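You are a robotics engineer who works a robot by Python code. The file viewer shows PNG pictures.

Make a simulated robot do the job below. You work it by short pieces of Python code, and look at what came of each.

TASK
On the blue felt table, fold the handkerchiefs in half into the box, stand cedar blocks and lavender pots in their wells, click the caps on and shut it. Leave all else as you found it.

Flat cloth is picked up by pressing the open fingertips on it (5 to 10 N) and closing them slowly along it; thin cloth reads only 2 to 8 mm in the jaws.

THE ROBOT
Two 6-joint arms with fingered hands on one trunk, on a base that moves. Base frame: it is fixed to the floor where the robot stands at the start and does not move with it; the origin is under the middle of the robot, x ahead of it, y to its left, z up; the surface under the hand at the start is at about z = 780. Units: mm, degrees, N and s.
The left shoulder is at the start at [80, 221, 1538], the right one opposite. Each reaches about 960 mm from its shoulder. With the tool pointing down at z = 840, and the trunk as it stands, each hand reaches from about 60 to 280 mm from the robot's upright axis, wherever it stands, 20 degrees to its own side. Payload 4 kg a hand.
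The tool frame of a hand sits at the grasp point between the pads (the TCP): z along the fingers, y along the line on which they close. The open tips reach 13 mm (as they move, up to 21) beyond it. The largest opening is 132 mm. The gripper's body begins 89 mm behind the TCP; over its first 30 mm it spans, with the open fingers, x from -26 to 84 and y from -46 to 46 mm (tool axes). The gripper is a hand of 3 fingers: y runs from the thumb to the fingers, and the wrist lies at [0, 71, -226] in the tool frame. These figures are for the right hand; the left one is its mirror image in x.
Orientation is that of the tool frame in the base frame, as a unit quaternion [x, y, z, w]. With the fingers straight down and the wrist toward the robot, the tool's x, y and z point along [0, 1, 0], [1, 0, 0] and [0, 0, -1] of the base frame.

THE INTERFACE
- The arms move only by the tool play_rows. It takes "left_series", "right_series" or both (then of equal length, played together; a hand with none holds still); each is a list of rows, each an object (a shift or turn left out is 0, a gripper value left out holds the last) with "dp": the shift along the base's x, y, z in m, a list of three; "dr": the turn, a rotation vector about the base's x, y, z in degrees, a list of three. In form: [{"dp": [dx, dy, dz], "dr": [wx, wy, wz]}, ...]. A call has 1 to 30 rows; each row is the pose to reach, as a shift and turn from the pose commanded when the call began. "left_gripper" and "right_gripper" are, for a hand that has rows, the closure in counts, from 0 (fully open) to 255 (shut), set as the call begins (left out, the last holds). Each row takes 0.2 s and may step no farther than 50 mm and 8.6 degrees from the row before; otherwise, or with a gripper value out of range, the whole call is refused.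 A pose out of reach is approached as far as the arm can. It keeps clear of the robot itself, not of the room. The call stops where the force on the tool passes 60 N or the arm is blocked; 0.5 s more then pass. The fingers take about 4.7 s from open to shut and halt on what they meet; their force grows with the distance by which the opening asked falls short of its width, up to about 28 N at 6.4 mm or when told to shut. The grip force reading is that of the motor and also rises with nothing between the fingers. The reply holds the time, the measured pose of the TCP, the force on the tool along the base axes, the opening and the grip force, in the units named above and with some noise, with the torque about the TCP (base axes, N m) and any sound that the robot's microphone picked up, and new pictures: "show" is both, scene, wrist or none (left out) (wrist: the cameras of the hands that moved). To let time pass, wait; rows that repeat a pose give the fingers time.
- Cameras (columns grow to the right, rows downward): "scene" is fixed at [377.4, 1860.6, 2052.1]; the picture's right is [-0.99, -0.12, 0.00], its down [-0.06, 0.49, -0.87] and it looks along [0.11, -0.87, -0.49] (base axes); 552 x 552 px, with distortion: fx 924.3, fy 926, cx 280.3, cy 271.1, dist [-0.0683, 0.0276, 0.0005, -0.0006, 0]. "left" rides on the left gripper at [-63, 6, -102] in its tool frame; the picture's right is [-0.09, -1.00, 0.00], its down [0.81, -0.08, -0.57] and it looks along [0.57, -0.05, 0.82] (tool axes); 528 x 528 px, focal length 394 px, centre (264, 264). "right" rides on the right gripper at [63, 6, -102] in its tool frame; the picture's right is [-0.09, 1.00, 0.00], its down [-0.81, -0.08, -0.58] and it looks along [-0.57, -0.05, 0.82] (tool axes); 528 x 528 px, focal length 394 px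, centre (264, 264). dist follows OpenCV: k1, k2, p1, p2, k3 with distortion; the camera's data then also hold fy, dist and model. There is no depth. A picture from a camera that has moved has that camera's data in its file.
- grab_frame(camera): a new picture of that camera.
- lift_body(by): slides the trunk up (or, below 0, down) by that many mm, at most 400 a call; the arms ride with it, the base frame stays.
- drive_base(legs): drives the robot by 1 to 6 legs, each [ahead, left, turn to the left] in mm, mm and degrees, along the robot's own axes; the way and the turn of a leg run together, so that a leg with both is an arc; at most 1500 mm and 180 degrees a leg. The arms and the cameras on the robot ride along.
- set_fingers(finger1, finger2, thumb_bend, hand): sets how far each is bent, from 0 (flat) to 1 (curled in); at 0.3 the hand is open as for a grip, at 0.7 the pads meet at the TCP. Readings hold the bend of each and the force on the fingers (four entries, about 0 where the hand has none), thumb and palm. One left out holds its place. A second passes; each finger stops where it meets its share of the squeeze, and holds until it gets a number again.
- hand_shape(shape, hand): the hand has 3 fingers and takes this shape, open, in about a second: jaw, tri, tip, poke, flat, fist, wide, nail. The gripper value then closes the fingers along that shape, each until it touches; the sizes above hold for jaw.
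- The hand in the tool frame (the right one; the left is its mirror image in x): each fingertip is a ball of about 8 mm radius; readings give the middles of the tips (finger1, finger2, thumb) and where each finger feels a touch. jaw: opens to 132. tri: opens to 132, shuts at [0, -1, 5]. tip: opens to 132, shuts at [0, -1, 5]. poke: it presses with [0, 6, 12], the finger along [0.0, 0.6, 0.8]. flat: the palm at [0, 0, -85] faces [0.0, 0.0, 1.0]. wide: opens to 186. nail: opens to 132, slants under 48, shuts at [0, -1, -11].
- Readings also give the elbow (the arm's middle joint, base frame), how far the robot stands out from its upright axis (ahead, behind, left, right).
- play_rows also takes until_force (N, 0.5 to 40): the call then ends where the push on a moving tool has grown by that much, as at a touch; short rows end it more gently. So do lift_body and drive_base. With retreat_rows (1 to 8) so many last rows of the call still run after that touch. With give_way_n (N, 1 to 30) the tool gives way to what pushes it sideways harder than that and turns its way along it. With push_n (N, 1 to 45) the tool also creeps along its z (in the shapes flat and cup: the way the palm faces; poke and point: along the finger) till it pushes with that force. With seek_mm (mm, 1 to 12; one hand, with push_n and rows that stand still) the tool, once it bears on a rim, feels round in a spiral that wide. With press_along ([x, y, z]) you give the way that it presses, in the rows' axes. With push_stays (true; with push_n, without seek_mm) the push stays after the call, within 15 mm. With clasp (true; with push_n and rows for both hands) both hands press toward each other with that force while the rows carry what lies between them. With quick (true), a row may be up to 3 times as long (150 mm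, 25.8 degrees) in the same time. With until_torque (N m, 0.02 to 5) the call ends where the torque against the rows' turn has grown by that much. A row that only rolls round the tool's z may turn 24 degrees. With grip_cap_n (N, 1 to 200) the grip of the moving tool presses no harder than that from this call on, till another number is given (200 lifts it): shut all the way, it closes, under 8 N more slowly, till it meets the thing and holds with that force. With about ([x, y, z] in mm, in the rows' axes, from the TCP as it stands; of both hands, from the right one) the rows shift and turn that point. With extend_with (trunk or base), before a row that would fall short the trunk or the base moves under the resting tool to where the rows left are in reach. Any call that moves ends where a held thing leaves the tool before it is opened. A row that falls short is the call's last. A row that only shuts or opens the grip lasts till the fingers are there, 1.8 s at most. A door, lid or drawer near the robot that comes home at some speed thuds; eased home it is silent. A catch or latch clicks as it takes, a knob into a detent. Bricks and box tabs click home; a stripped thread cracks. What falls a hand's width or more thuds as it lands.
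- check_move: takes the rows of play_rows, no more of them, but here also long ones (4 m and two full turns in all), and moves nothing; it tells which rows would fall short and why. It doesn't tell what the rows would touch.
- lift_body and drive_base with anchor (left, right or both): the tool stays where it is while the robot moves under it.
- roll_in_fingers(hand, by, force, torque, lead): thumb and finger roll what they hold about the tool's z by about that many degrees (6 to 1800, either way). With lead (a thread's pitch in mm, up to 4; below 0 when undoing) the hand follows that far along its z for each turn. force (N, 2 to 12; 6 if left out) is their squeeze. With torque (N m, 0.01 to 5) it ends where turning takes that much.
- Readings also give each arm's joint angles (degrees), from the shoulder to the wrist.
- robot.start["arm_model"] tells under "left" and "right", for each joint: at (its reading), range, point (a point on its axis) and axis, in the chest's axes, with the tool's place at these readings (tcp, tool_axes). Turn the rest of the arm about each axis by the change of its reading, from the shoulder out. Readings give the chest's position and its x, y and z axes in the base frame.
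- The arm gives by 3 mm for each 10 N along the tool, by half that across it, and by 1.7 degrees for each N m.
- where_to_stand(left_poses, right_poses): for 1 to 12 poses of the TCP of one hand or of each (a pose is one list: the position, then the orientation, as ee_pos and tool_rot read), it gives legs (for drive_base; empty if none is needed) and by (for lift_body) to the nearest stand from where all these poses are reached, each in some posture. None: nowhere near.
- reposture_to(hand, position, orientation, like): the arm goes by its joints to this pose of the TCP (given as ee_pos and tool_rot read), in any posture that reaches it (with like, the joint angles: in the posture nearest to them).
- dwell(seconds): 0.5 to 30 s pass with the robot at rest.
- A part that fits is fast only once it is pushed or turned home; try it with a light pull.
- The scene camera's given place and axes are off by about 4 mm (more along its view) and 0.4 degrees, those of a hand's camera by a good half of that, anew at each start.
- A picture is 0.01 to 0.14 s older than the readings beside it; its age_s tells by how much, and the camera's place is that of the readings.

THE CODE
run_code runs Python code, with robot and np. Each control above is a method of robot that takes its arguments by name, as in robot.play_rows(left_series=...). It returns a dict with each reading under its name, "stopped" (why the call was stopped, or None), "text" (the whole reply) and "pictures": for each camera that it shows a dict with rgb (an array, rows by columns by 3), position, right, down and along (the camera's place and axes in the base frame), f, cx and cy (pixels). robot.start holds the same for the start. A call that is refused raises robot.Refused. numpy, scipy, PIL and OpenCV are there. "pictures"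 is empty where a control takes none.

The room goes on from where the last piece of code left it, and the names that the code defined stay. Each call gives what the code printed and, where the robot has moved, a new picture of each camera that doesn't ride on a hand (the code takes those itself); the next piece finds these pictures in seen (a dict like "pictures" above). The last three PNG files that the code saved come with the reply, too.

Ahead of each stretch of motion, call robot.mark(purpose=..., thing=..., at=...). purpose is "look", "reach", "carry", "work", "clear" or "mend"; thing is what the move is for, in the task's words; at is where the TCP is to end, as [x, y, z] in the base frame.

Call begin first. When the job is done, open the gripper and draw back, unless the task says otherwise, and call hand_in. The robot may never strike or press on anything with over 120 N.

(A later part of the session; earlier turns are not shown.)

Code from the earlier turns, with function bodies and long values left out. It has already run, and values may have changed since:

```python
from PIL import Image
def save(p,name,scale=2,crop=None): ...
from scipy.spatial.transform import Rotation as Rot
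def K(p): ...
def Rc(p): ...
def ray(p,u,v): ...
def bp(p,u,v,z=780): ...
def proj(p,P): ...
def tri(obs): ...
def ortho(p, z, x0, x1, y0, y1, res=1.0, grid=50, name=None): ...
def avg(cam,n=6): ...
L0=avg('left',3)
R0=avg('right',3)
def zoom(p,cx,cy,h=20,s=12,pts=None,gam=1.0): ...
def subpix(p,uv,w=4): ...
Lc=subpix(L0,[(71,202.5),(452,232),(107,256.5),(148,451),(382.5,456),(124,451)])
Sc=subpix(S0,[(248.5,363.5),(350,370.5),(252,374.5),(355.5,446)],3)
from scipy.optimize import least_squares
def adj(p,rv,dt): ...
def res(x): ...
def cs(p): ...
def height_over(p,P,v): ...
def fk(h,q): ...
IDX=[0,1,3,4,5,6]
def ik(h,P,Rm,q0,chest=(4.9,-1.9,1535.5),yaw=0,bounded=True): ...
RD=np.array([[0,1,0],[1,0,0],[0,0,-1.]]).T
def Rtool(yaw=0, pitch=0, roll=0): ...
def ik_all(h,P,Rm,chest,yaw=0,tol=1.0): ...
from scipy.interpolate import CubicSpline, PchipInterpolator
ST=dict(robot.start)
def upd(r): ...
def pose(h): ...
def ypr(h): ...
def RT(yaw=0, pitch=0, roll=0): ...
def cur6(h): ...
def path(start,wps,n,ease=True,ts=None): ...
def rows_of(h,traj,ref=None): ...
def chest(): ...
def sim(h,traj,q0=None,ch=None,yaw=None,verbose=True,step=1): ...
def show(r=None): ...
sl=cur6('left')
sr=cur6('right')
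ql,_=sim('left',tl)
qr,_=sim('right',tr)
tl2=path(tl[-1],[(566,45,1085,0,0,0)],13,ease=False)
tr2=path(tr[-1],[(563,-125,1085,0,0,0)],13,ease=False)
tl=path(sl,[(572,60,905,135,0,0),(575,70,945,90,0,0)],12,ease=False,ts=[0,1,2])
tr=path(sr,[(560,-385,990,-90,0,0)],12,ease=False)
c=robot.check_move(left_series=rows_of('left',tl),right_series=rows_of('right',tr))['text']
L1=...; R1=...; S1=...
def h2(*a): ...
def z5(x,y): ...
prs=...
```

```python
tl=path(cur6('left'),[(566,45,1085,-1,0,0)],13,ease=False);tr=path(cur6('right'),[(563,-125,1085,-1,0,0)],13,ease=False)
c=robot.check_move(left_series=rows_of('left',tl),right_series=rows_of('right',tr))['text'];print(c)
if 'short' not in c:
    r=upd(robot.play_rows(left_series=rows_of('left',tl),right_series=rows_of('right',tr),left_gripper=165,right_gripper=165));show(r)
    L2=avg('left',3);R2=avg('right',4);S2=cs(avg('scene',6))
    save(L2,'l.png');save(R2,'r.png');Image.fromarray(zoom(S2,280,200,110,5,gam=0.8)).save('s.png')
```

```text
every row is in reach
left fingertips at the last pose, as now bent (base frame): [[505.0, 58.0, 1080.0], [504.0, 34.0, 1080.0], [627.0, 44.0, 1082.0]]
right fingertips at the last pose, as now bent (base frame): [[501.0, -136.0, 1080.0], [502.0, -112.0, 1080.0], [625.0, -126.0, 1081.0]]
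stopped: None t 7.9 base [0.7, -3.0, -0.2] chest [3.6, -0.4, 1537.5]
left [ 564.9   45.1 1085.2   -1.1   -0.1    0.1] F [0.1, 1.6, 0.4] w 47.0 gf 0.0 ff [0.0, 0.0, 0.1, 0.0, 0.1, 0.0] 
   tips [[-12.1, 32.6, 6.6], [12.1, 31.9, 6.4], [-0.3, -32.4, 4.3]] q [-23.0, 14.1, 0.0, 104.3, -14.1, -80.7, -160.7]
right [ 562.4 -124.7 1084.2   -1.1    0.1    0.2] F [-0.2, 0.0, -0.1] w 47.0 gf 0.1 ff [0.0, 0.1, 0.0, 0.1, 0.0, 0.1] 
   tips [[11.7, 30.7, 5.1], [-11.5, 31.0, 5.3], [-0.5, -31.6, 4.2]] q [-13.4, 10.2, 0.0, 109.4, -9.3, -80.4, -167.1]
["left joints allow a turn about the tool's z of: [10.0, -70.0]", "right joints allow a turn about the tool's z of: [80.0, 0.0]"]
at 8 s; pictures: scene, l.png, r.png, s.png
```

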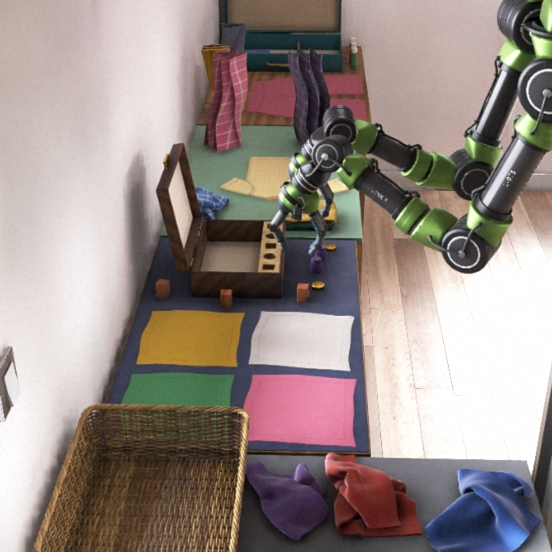

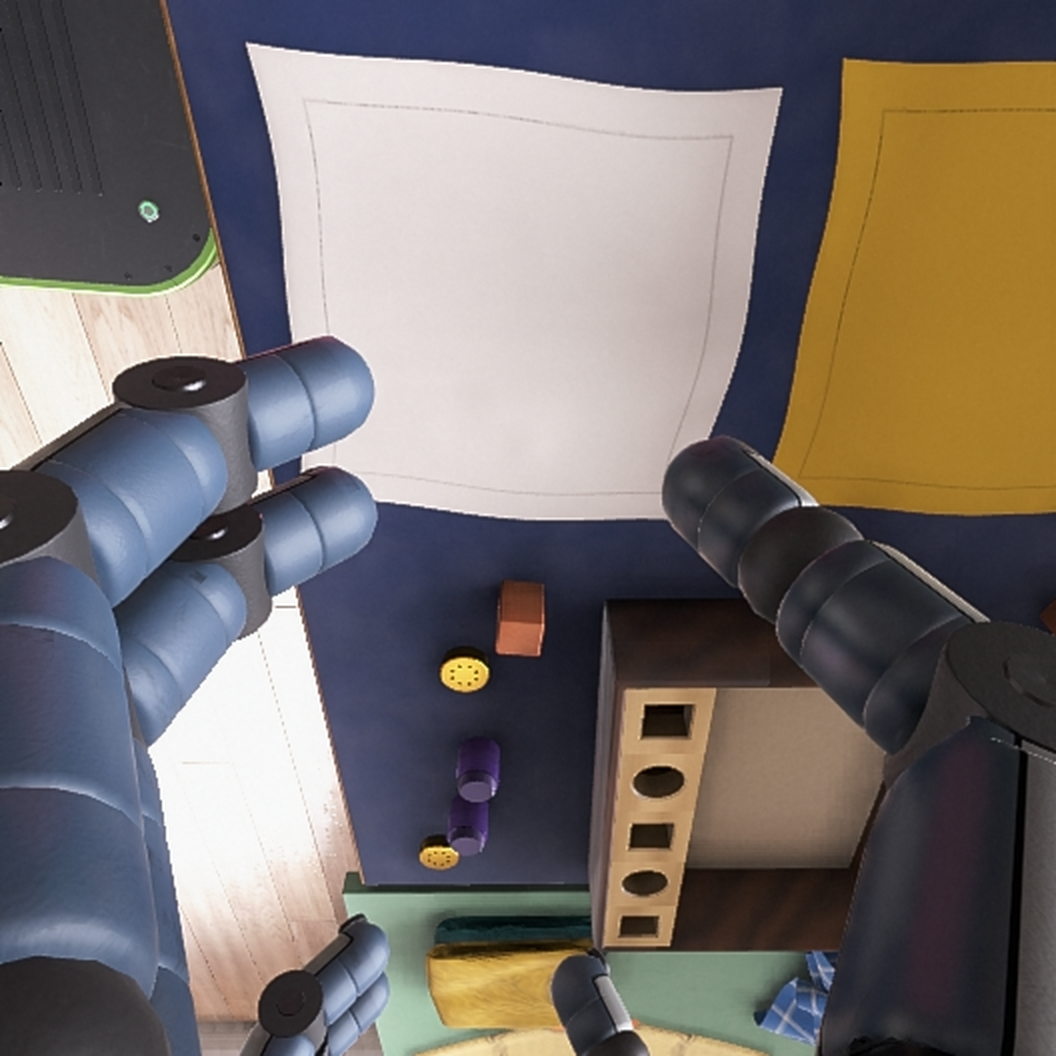

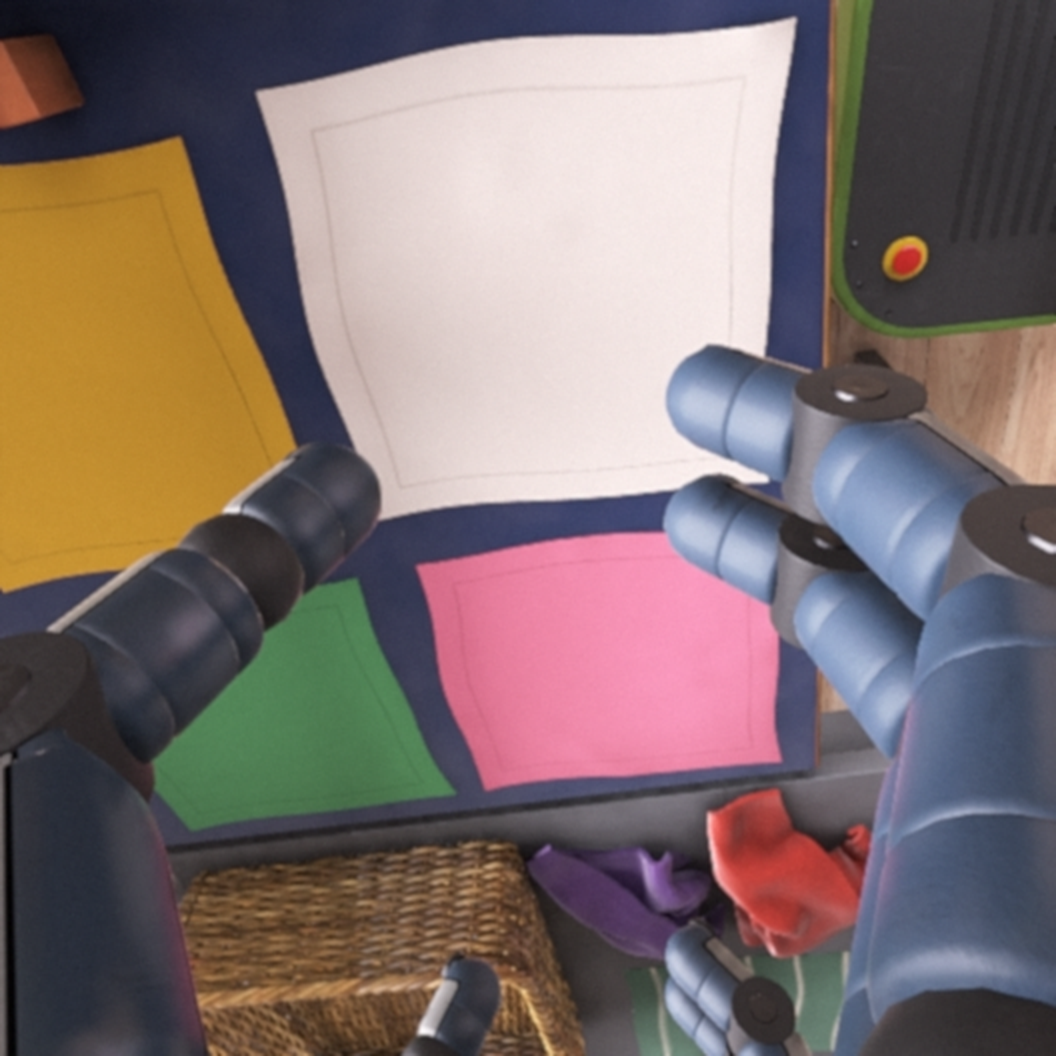

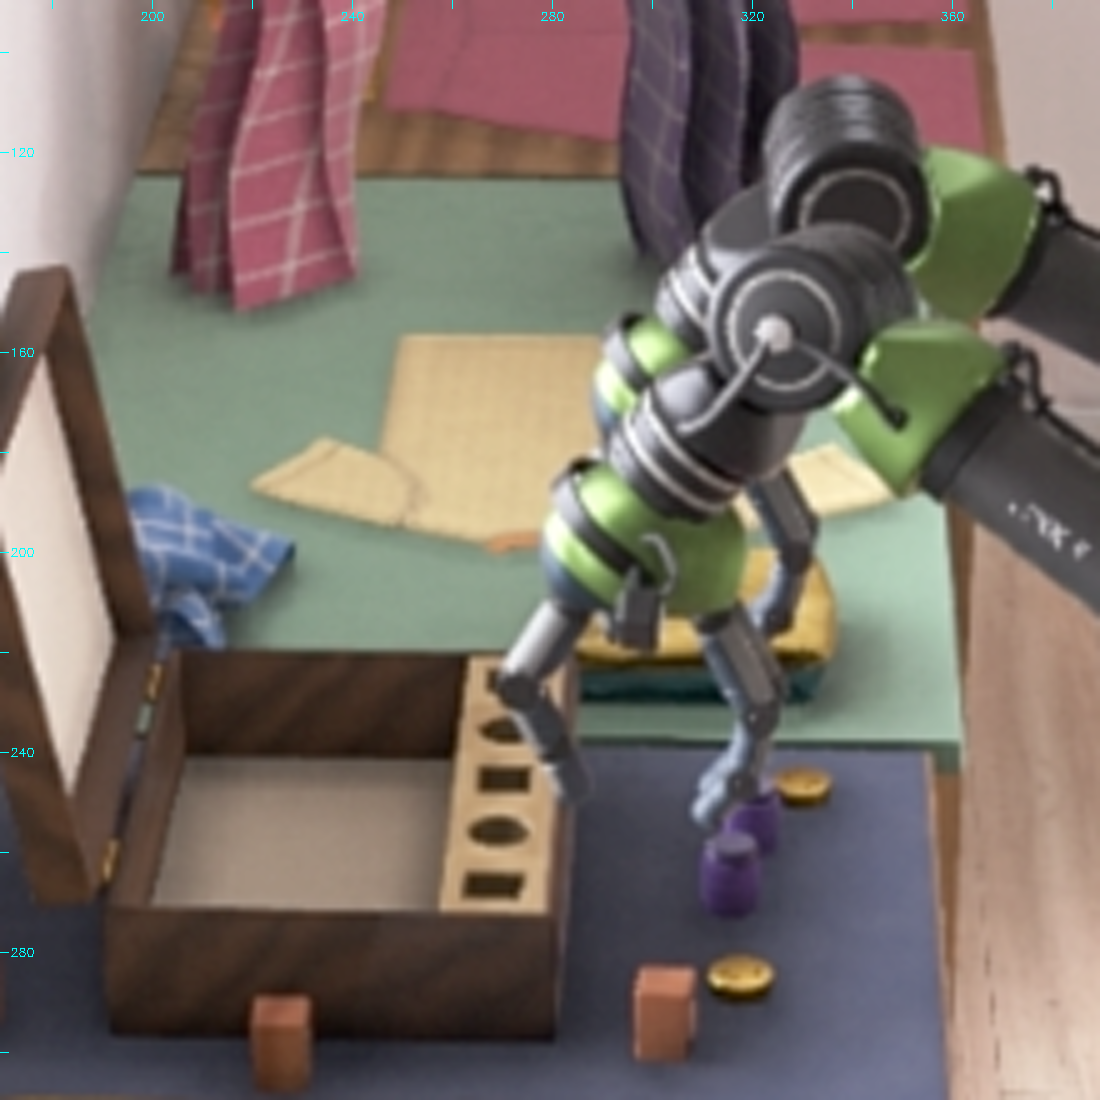

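```python
def sp(p,x,y,w=3): return tuple(subpix(p,[h2(x,y)],w)[0])
S2raw=avg('scene',8)
def sps(x,y): return tuple(subpix(S2raw,[(x,y)],3)[0])
V={'L0':('L',L0),'L1':('L',L1),'L2':('L',L2),'R0':('R',R0),'R1':('R',R1),'R2':('R',R2),'S':('S',S2raw)}
OBS={
'w_fl':{'L0':Lc[0],'L1':sp(L1,520,498),'L2':sp(L2,782,88),'S':Sc[0]},
'w_nl':{'L0':Lc[1],'L2':sp(L2,246,43),'S':Sc[1]},
'w_fr':{'R2':sp(R2,256,91),'S':sps(260,310.5)},
'w_nr':{'R2':sp(R2,797,17),'S':sps(353.5,316)},
'p_fr':{'L0':Lc[2],'L1':sp(L1,622,472),'R2':sp(R2,417,564),'S':Sc[2]},
'p_fl':{'L0':Lc[3],'R2':sp(R2,487,789)},
'p_nl':{'L0':Lc[4],'R2':sp(R2,780,763),'S':Sc[3]},
'g_nl':{'L0':Lc[5],'R2':sp(R2,455,794)},
'g_nr':{'L1':sp(L1,619,556),'R2':sp(R2,358,578),'S':sps(234,375)},
'y_nl':{'L1':sp(L1,546,547),'L2':sp(L2,843,58),'S':sps(237,366.5)},
'y_nr':{'R2':sp(R2,181,136),'S':sps(244.5,312.5)},
'y_fl':{'L1':sp(L1,529,873),'R2':sp(R2,3,592),'S':sps(136.5,364)},
'well1':{'R1':h2(270,615),'L2':h2(639,926),'S':z5(613,431)},
'well2':{'R1':h2(414,597),'L2':h2(645,882),'S':z5(608,480)},
'well3':{'R1':h2(562,576),'L2':h2(651,835),'S':z5(603,529)},
'well4':{'R1':h2(717,555),'L2':h2(658,781),'S':z5(597,581)},
'well5':{'L2':h2(667,721),'S':z5(592,635)},
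'cap1':{'R0':h2(649,456),'R1':h2(135,149),'L2':h2(439,855),'S':z5(903,533)},
'cap2':{'R1':h2(777,132),'L2':h2(465,674),'S':z5(840,724)},
'pot1':{'R0':h2(762,277),'R1':h2(308,222),'L2':h2(467,842)},
'pot2':{'R1':h2(515,222),'L2':h2(477,790)},
}
def camadj(p,x):  # correction in the camera's own axes
    R=Rc(p);return adj(p,R.T@x[:3],R.T@x[3:6])
def BA(V,OBS,extra=None):
    names=list(OBS);vn=list(V)
    X0=np.array([tri([(cs(V[v][1]) if V[v][0]=='S' else V[v][1],*uv) for v,uv in OBS[n].items()])[0] for n in names])
    def unpack(x):
        C={'L':x[0:6],'R':x[6:12],'S':x[12:18]};D=x[18:18+6*len(vn)].reshape(-1,6);X=x[18+6*len(vn):-1].reshape(-1,3);return C,D,X,x[-1]
    def f(x):
        C,D,X,zc=unpack(x);r=[]
        for k,s in(('L',(0.2,2)),('R',(0.2,2)),('S',(0.35,4))): r+=list(C[k][:3]/s[0])+list(C[k][3:]/s[1])
        cams={}
        for i,v in enumerate(vn):
            cams[v]=camadj(V[v][1],C[V[v][0]]+D[i]);r+=list(D[i,:3]/0.06)+list(D[i,3:]/0.5)
        for j,n in enumerate(names):
            for v,uv in OBS[n].items(): r+=list((proj(cams[v],X[j])[0]-np.array(uv))/0.6)
            if n[1]=='_': r.append((X[j,2]-zc)/1.0)
        return np.array(r)
    s=least_squares(f,np.r_[np.zeros(18+6*len(vn)),X0.ravel(),781],loss='soft_l1')
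    C,D,X,zc=unpack(s.x);np.set_printoptions(precision=2);print(C,zc,np.sqrt(np.mean(s.fun**2)));np.set_printoptions(precision=1)
    return C,dict(zip(names,X)),zc
CC,PT,ZC=BA(V,OBS)
for k,v in PT.items(): print(k,v)
def cl(p): return camadj(p,CC['L'])
def cr(p): return camadj(p,CC['R'])
def cs(p): return camadj(p,CC['S'])
S2=cs(S2raw)
ortho(cr(R2),ZC,380,1000,-220,480,0.6,50,'r.png');ortho(cl(L2),ZC,380,850,-220,120,0.5,50,'l.png')
for z in (200,250,300,350):
    print(z,'L side',bp(cl(L2),*h2(60,288),z),bp(cl(L2),*h2(130,296),z),'R side',bp(cr(R2),*h2(930,336),z),bp(cr(R2),*h2(1040,328),z),'front',bp(cr(R2),*h2(833,200),z),bp(cr(R2),*h2(905,258),z),bp(cl(L2),*h2(148,211),z))
print('basket',tri([(cr(R2),*h2(520,985)),(S2,245,411)]))
```

```text
{'L': array([ 0.17,  0.14,  0.02,  1.23, -1.69, -1.13]), 'R': array([-0.03, -0.08,  0.06,  0.48, -2.27, -1.27]), 'S': array([-0.28, -0.14,  0.23, -2.22, -0.8 ,  2.25])} 776.9952014871209 0.31425919675849195
w_fl [680.7  79.8 777.5]
w_nl [438.7  79.1 776.9]
w_fr [ 683.5 -159.2  777.1]
w_nr [ 440.8 -160.   776.6]
p_fr [664.9 119.2 776.7]
p_fl [654.1 360.1 777.1]
p_nl [411.8 348.7 776.9]
g_nl [678.8 361.4 777.1]
g_nr [706.3 125.  776.9]
y_nl [705.2  93.1 776.9]
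y_nr [ 724.7 -145.4  777.1]
y_fl [946.  110.5 777.1]
well1 [ 696.9 -502.7  850.4]
well2 [ 692.7 -442.2  850.1]
well3 [ 687.2 -382.2  850.5]
well4 [ 682.2 -321.9  850.7]
well5 [ 677.3 -262.3  851.1]
cap1 [ 531.2 -522.6  783.2]
cap2 [ 546.6 -294.7  787.1]
pot1 [ 555.3 -459.5  810.9]
pot2 [ 561.2 -388.2  814.5]
200 L side [   0.3 -249.3  200. ] [  85.8 -253.1  200. ] R side [ 79.8 258.3 200. ] [-59.9 263.3 200. ] front [223.8  72.6 200. ] [128.4 151.6 200. ] [ 128.9 -147.4  200. ]
250 L side [  28.8 -231.1  250. ] [ 109.9 -234.7  250. ] R side [103.8 235.5 250. ] [-28.8 240.3 250. ] front [240.5  59.3 250. ] [149.9 134.3 250. ] [ 150.8 -134.3  250. ]
300 L side [  57.2 -212.8  300. ] [ 134.  -216.3  300. ] R side [127.9 212.8 300. ] [  2.4 217.3 300. ] front [257.2  46.  300. ] [171.5 116.9 300. ] [ 172.8 -121.2  300. ]
350 L side [  85.6 -194.6  350. ] [ 158.1 -197.9  350. ] R side [151.9 190.  350. ] [ 33.5 194.2 350. ] front [274.   32.6 350. ] [193.1  99.6 350. ] [ 194.7 -108.2  350. ]
basket (array([631.1, 419.7, 905.7]), [array([-0.3,  0.2]), array([0.2, 0.1])])
at 8 s; pictures: r.png, l.png
```

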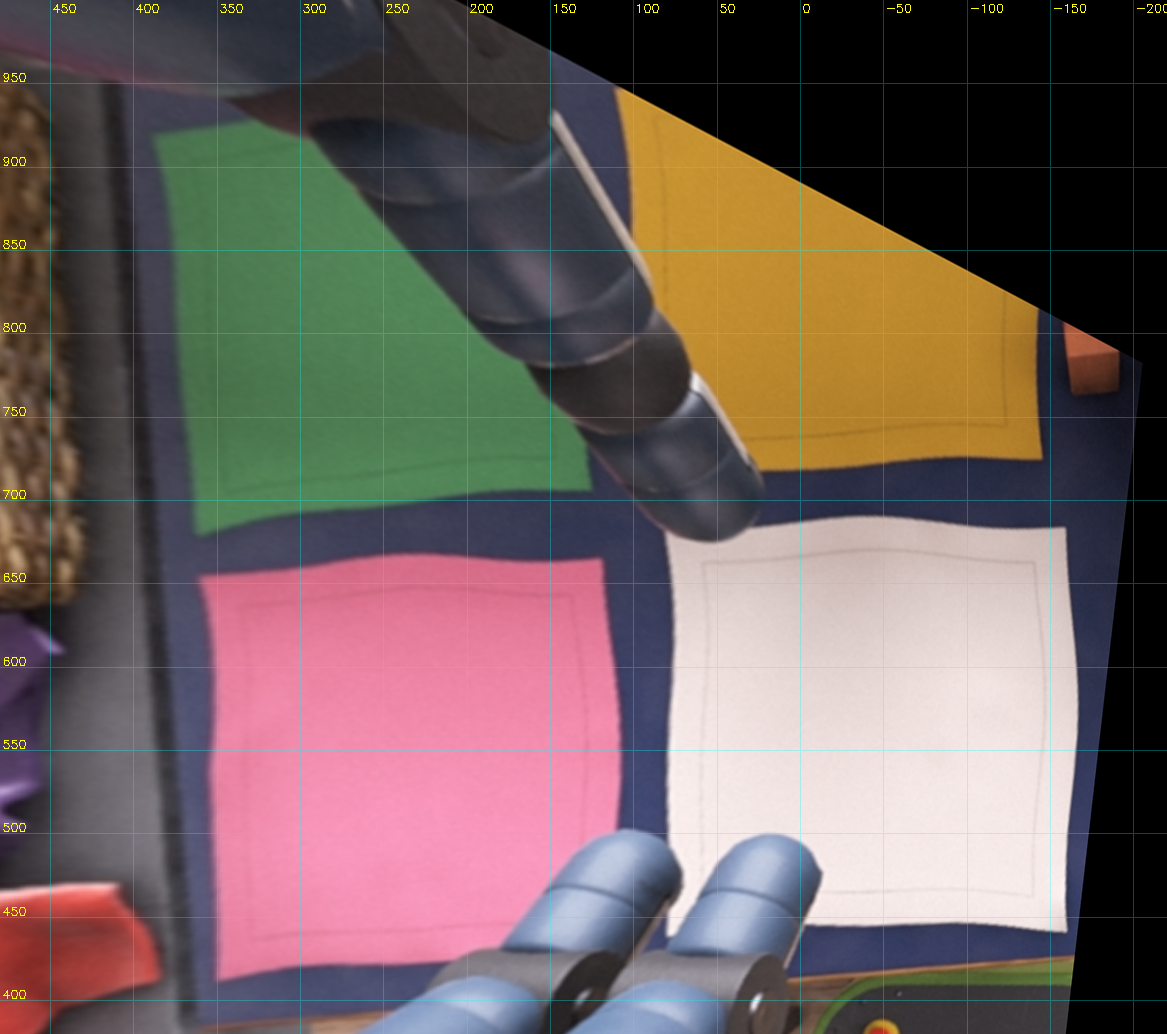

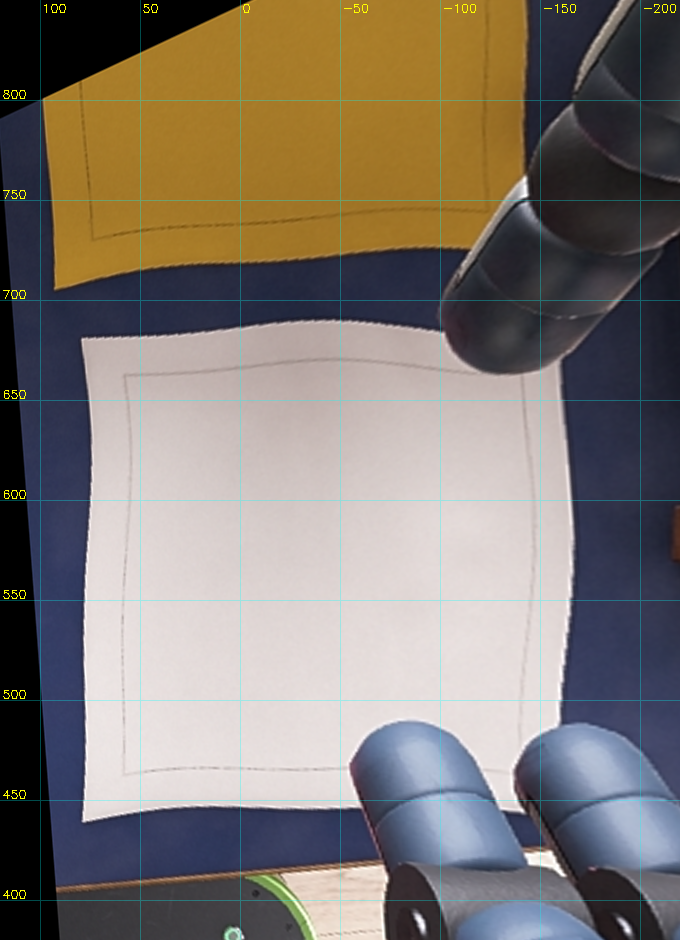

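```python
robot.mark(purpose='reach',thing='white handkerchief',at=[564,43,790])
r=upd(robot.lift_body(by=-240));show(r)
def play(L=None,R=None,n=6,ease=True,ts=None,lg=None,rg=None,check=True,refL=None,refR=None,**kw):
    a={}
    if L is not None:
        tl=path(cur6('left') if refL is None else refL,L,n,ease,ts);a['left_series']=rows_of('left',tl,refL)
    if R is not None:
        tr=path(cur6('right') if refR is None else refR,R,n,ease,ts);a['right_series']=rows_of('right',tr,refR)
    if check:
        c=robot.check_move(**a)['text']
        if 'short' in c: print(c);raise Exception('out of reach')
    if lg is not None:a['left_gripper']=lg
    if rg is not None:a['right_gripper']=rg
    return upd(robot.play_rows(**a,**kw))
STILL=lambda n:[dict(dp=[0,0,0])]*n
r=play([(564,43,796,-0.5,0,0)],[(564,-127,796,-0.5,0,0)],5);show(r)
r=upd(robot.play_rows(left_series=STILL(5),right_series=STILL(5),push_n=7));show(r)
La=cl(avg('left',2));Ra=cr(avg('right',2));save(La,'l.png');save(Ra,'r.png')
```

```text
stopped: None t 11.5 base [0.7, -3.0, -0.2] chest [2.9, -0.3, 1298.0]
left [565.   45.2 846.   -1.1  -0.1   0.1] F [0.0, 1.6, 0.3] w 47.0 gf 0.1 ff [0.1, 0.1, 0.0, 0.0, 0.0, 0.1] 
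   tips [[-12.1, 32.6, 6.6], [12.1, 31.9, 6.4], [-0.3, -32.4, 4.3]] q [-22.9, 14.1, 0.0, 104.2, -14.1, -80.7, -160.7]
right [ 562.3 -124.9  845.6   -1.1    0.1    0.2] F [-0.1, 0.4, 0.7] w 47.0 gf 0.1 ff [0.0, 0.0, 0.0, 0.0, 0.1, 0.1] 
   tips [[11.7, 30.7, 5.1], [-11.5, 31.0, 5.3], [-0.5, -31.6, 4.2]] q [-13.3, 10.3, 0.0, 109.4, -9.2, -80.4, -167.2]
[]
stopped: None t 13.1 base [0.7, -3.0, -0.2] chest [3.1, -0.3, 1298.0]
left [563.8  42.7 795.8  -0.6   0.2  -0.3] F [0.3, 0.4, 1.1] w 47.0 gf 0.1 ff [0.0, 0.0, 0.0, 0.0, 0.0, 0.1] 
   tips [[-12.1, 32.6, 6.6], [12.1, 31.9, 6.4], [-0.3, -32.4, 4.3]] q [-23.2, 11.6, 0.0, 98.9, -14.9, -72.9, -157.8]
right [ 564.2 -127.2  795.1   -0.6    0.    -0.3] F [0.0, 0.3, 0.8] w 47.0 gf 0.0 ff [0.0, 0.0, 0.0, 0.0, 0.0, 0.0] 
   tips [[11.7, 30.7, 5.1], [-11.5, 31.0, 5.3], [-0.5, -31.6, 4.2]] q [-13.1, 8.0, 0.0, 103.5, -9.5, -72.5, -166.7]
["left joints allow a turn about the tool's z of: [10.0, -80.0]", "right joints allow a turn about the tool's z of: [90.0, 0.0]"]
stopped: None t 14.2 base [0.7, -3.0, -0.2] chest [1.3, -0.0, 1298.1]
left [563.6  42.7 795.1  -0.6   0.   -0.2] F [-0.8, 1.3, 7.0] w 47.2 gf 0.0 ff [0.0, 0.1, 0.0, 0.0, 0.0, 0.1] 
   tips [[-11.9, 31.4, 5.4], [12.3, 32.3, 4.4], [-0.3, -32.4, 4.3]] q [-23.2, 11.8, 0.0, 98.4, -14.8, -72.8, -157.8]
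right [ 564.  -127.1  794.6   -0.6   -0.1   -0.2] F [-0.3, 0.3, 7.8] w 47.2 gf 0.0 ff [0.0, 0.0, 0.0, 0.0, 0.0, 0.0] 
   tips [[11.7, 30.7, 5.1], [-11.5, 31.0, 5.3], [-0.5, -31.6, 4.2]] q [-13.0, 8.2, 0.0, 103.0, -9.3, -72.4, -166.7]
['left_mean force: [-0.1, 0.97, 4.92]', 'right_mean force: [-0.39, 0.39, 5.86]', "left joints allow a turn about the tool's z of: [10.0, -80.0]", "right joints allow a turn about the tool's z of: [90.0, 0.0]"]
at 14 s; pictures: scene, l.png, r.png
```

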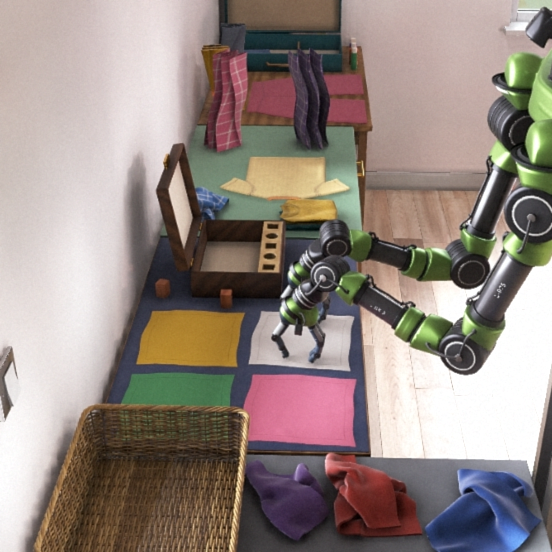

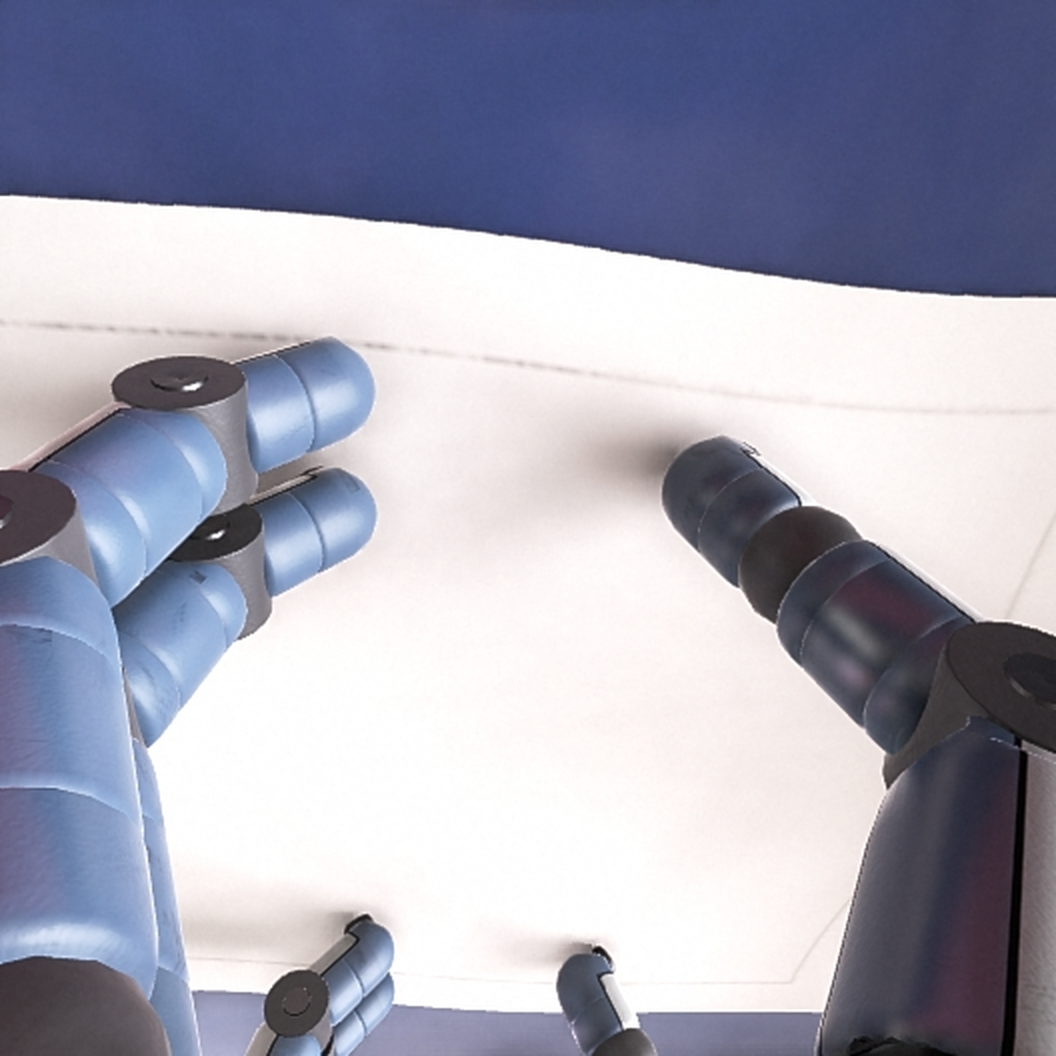

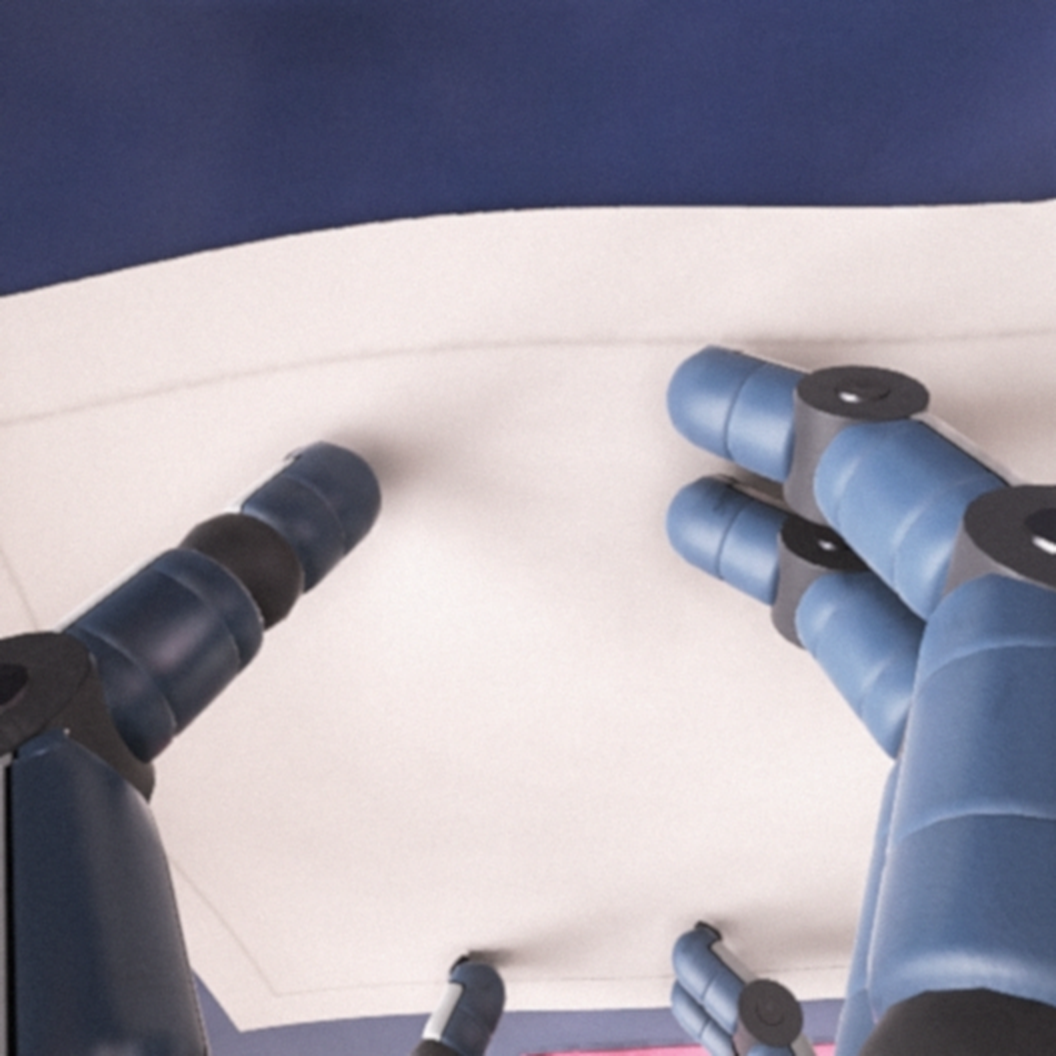

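```python
print(r['text'])
Image.fromarray(np.hstack([zoom(La,180,470,35,8),zoom(La,295,480,35,8)])).save('l.png')
Image.fromarray(np.hstack([zoom(Ra,235,485,35,8),zoom(Ra,355,475,35,8)])).save('r.png')
```

```text
time_s: 14.2
left_ee_pos: [563.6, 42.7, 795.1]
left_tool_rot: [-0.703, 0.711, -0.001, -0.001]
left_ft_force: [-0.8, 1.3, 7.0]
left_mean force: [-0.1, 0.97, 4.92]
left_ft_torque: [-0.03, 0.22, -0.03]
left_gripper_width: 47.2
left_gripper_force: 0.0
left_shape: jaw
left_bend: [0.56, 0.56, 0.55]
left_finger forces: [0.0, 0.1, 0.0, 0.0, 0.0, 0.1]
left_fingertips: [[-11.9, 31.4, 5.4], [12.3, 32.3, 4.4], [-0.3, -32.4, 4.3]]
left_joint angles: [-23.2, 11.8, 0.0, 98.4, -14.8, -72.8, -157.8]
left_elbow: [185.0, 176.0, 939.0]
right_ee_pos: [564.0, -127.1, 794.6]
right_tool_rot: [-0.703, 0.711, -0.001, -0.002]
right_ft_force: [-0.3, 0.3, 7.8]
right_mean force: [-0.39, 0.39, 5.86]
right_ft_torque: [-0.02, 0.16, 0.01]
right_gripper_width: 47.2
right_gripper_force: 0.0
right_shape: jaw
right_bend: [0.56, 0.56, 0.56]
right_finger forces: [0.0, 0.0, 0.0, 0.0, 0.0, 0.0]
right_fingertips: [[11.7, 30.7, 5.1], [-11.5, 31.0, 5.3], [-0.5, -31.6, 4.2]]
right_joint angles: [-13.0, 8.2, 0.0, 103.0, -9.3, -72.4, -166.7]
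right_elbow: [169.0, -200.0, 932.0]
left joints allow a turn about the tool's z of: [10.0, -80.0]
right joints allow a turn about the tool's z of: [90.0, 0.0]
trunk travel left (down, up): [-550.0, 290.0]
robot x, y, heading: [0.7, -3.0, -0.2]
stands out: [630.0, 290.0, 320.0, 310.0]
chest position: [1.3, -0.0, 1298.1]
chest axes: [[1.0, 0.0, -0.001], [0.0, 1.0, 0.0], [0.001, 0.0, 1.0]]
at 14 s; pictures: l.png, r.png
```

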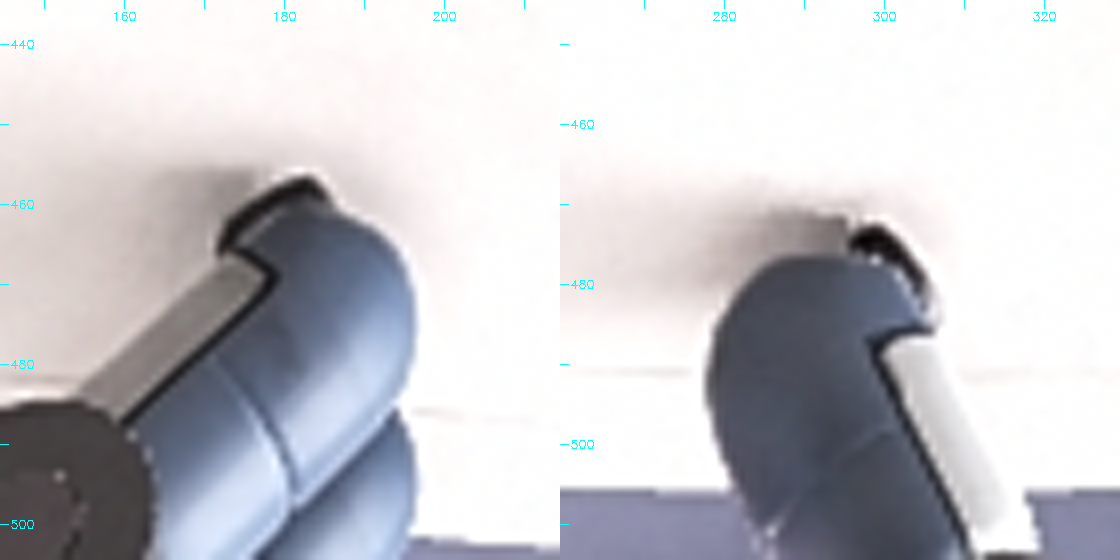

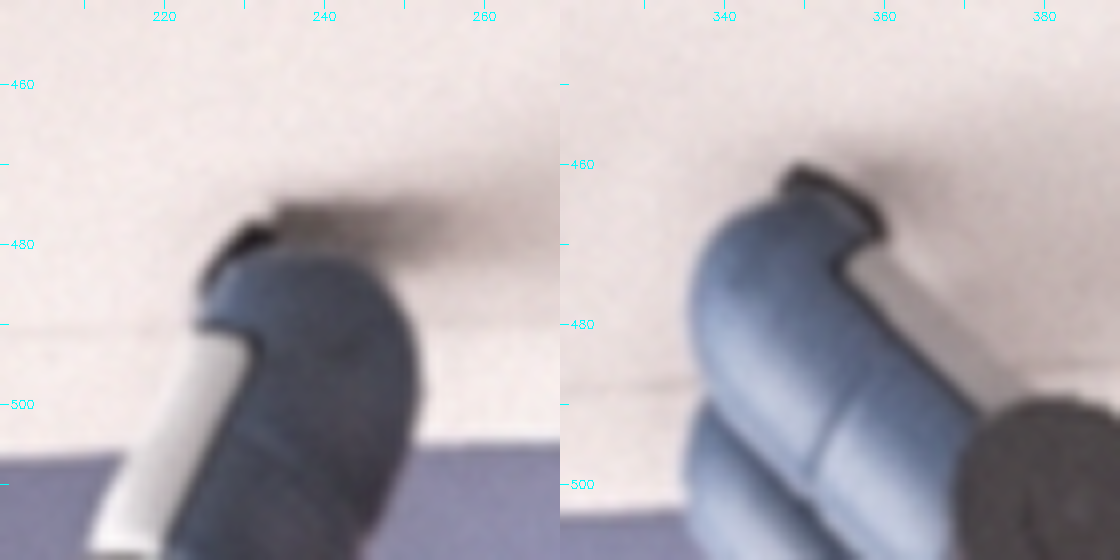

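```python
robot.mark(purpose='work',thing='white handkerchief',at=[564,43,795])
r=upd(robot.play_rows(left_series=[dict(dr=[0,0.9,0])]*3,right_series=[dict(dr=[0,0.6,0])]*3,push_n=8))
print(r['left_ft_force'],r['left_ft_torque'],r['right_ft_force'],r['right_ft_torque']);show()
if abs(r['left_ft_torque'][1])<0.15 and abs(r['right_ft_torque'][1])<0.15:
    r=upd(robot.play_rows(left_series=STILL(10),right_series=STILL(10),push_n=8,left_gripper=255,right_gripper=255));show(r)
    print(r['left_ft_torque'],r['right_ft_torque'])
La=cl(avg('left',2));Ra=cr(avg('right',2));save(La,'l.png');save(Ra,'r.png')
Image.fromarray(zoom(avg('scene',4),300,320,70,7)).save('s.png')
```

```text
[-1.0, -0.4, 9.0] [0.04, -0.13, -0.01] [-0.9, 1.1, 6.7] [-0.1, -0.08, -0.06]
stopped: None t 15.4 base [0.7, -3.0, -0.2] chest [1.1, -0.1, 1298.0]
left [564.4  42.7 795.1  -0.6  -0.3  -0.2] F [-1.0, -0.4, 9.0] w 45.4 gf 0.1 ff [0.1, 0.0, 0.0, 0.0, 0.1, 0.0] 
   tips [[-11.6, 32.3, 4.6], [12.2, 31.1, 4.6], [-0.1, -30.5, 3.7]] q [-23.1, 12.1, 0.0, 98.0, -14.6, -73.0, -158.0]
right [ 564.4 -127.1  794.9   -0.5   -0.6   -0.2] F [-0.9, 1.1, 6.7] w 45.9 gf 0.0 ff [0.0, 0.0, 0.1, 0.0, 0.0, 0.1] 
   tips [[11.7, 30.7, 5.1], [-11.5, 31.0, 5.3], [-0.5, -31.6, 4.2]] q [-12.9, 8.6, 0.0, 102.7, -9.1, -72.9, -167.0]
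stopped: None t 20.5 base [0.7, -3.0, -0.2] chest [1.3, -0.2, 1298.0]
left [563.7  42.1 792.   -0.6  -0.2  -0.4] F [0.0, -0.8, 7.6] w 10.0 gf 27.9 ff [0.0, 0.0, 0.1, 0.0, 0.0, 0.0] 
   tips [[-12.4, -2.0, 0.4], [12.3, -6.1, 1.1], [-0.2, -14.6, 0.1]] q [-23.1, 11.9, 0.0, 97.8, -14.5, -72.5, -157.7]
right [ 564.9 -127.   794.6   -0.4   -0.2   -0.1] F [0.0, 1.2, 8.3] w 4.3 gf 27.9 ff [0.0, 0.0, 0.0, 0.0, 0.0, 0.0] 
   tips [[11.6, 0.4, 4.6], [-12.3, 2.0, 4.1], [-0.8, -14.7, 3.4]] q [-12.9, 8.5, 0.0, 102.8, -9.0, -72.5, -167.1]
['left_mean force: [-0.1, -0.66, 7.95]', 'right_mean force: [0.02, 1.11, 7.8]', "left joints allow a turn about the tool's z of: [10.0, -80.0]", "right joints allow a turn about the tool's z of: [90.0, 0.0]"]
[-0.15, -0.07, -0.01] [-0.08, 0.03, 0.02]
at 21 s; pictures: scene, l.png, r.png, s.png
```

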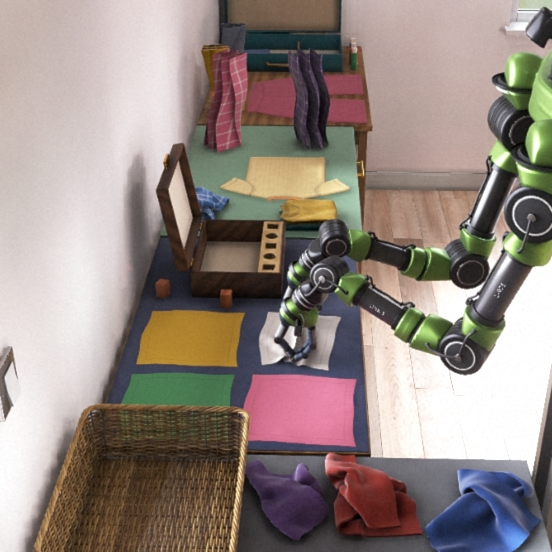

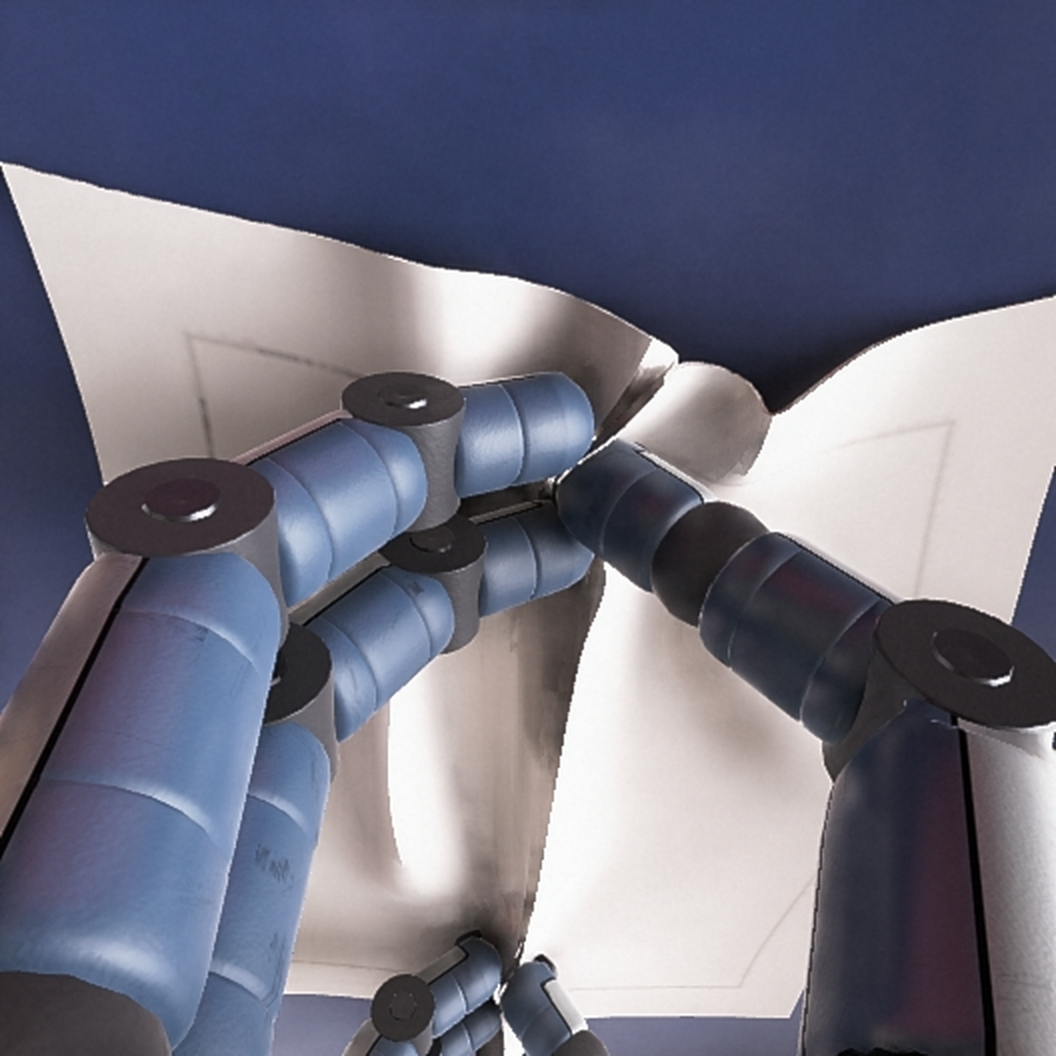

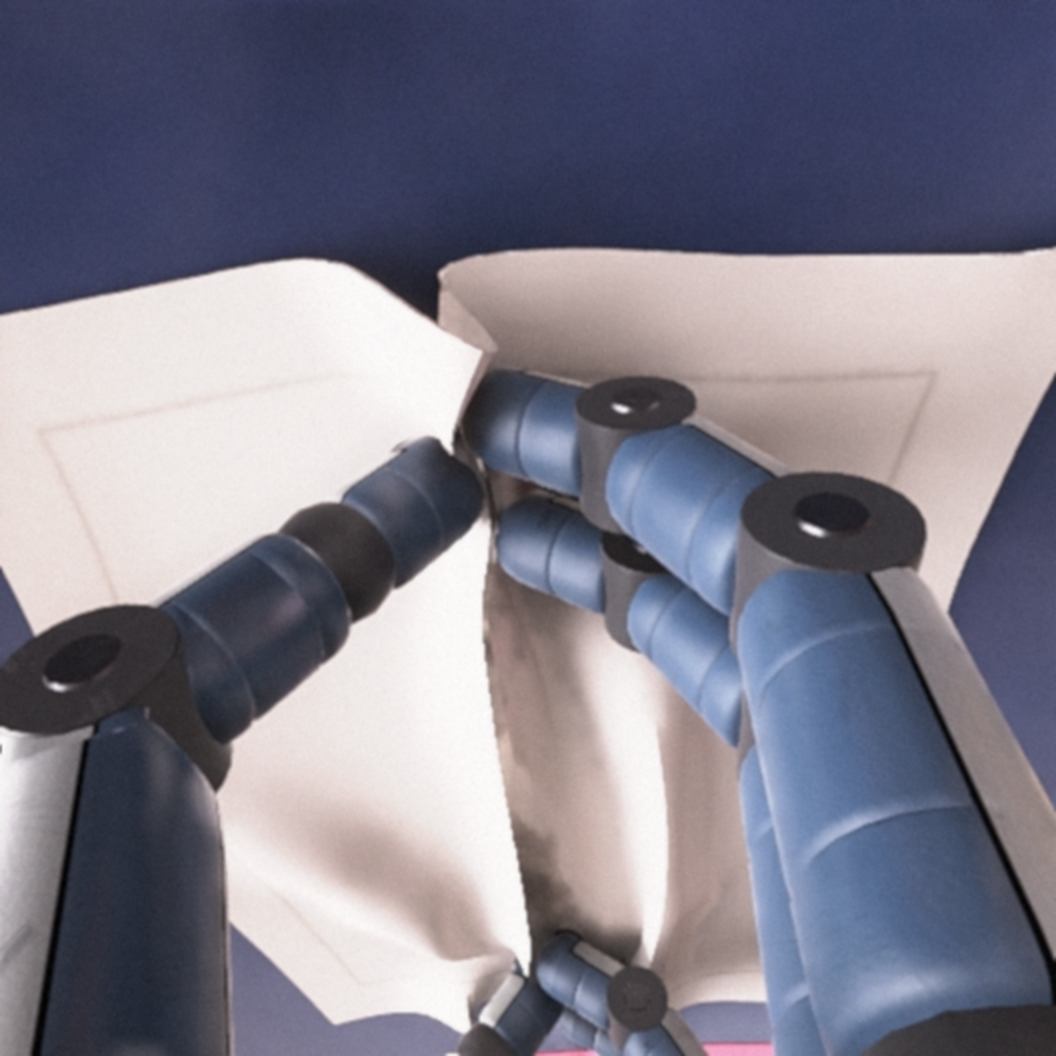

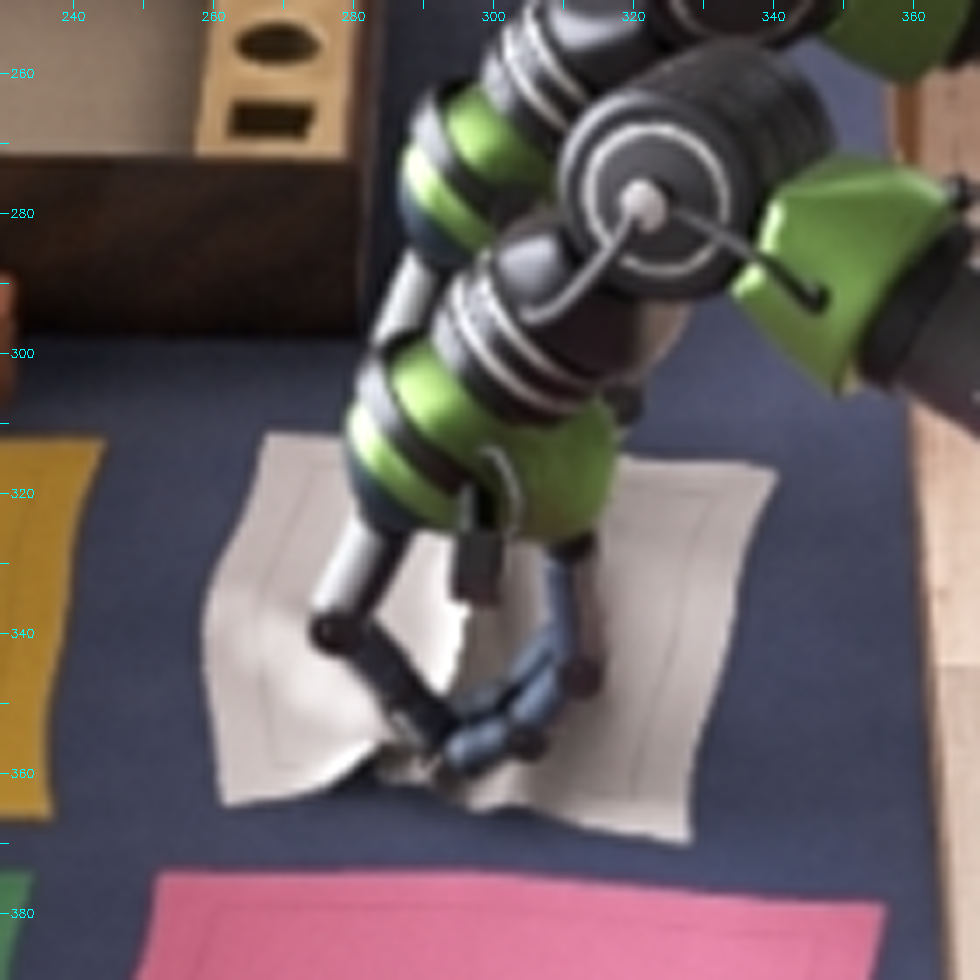

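```python
Sa=cs(avg('scene',4))
for uv in [(267.5,311.5),(340.5,317),(328,370),(261,364.5)]: print(bp(Sa,*uv,779))
robot.mark(purpose='carry',thing='white handkerchief',at=[600,43,985])
r=play([(564,43,860,0,0,0),(600,43,985,1,0,0)],[(564,-127,860,0,0,0),(603,-127,985,1,0,0)],10);show(r)
La=cl(avg('left',2));Ra=cr(avg('right',2));save(La,'l.png');save(Ra,'r.png')
Image.fromarray(zoom(avg('scene',4),285,280,70,7)).save('s.png')
```

```text
[ 665.1 -154.4  779. ]
[ 475.3 -149.4  779. ]
[489.4  85.5 779. ]
[648.9  81.5 779. ]
stopped: None t 23.9 base [0.7, -3.0, -0.2] chest [3.9, -0.3, 1298.0]
left [599.7  43.2 980.6   0.8  -0.4  -0.1] F [0.9, -1.1, 0.5] w 7.0 gf 27.8 ff [0.0, 0.1, 0.1, 0.0, 0.1, 0.1] 
   tips [[-11.9, -1.5, 1.3], [12.0, -4.3, 1.7], [0.4, -13.7, 1.4]] q [-21.7, 29.2, 0.0, 106.7, -14.2, -98.1, -164.4]
right [ 602.3 -126.7  981.1    0.8   -0.5   -0.2] F [-0.2, 1.8, 0.0] w 4.3 gf 27.8 ff [0.0, 0.1, 0.1, 0.0, 0.0, 0.0] 
   tips [[11.6, 0.4, 4.6], [-12.2, 1.2, 4.1], [-0.8, -14.7, 3.4]] q [-11.8, 26.7, 0.0, 111.3, -7.2, -98.8, -172.6]
["left joints allow a turn about the tool's z of: [10.0, -50.0]", "right joints allow a turn about the tool's z of: [60.0, 0.0]"]
at 29 s; pictures: scene, l.png, r.png, s.png
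```

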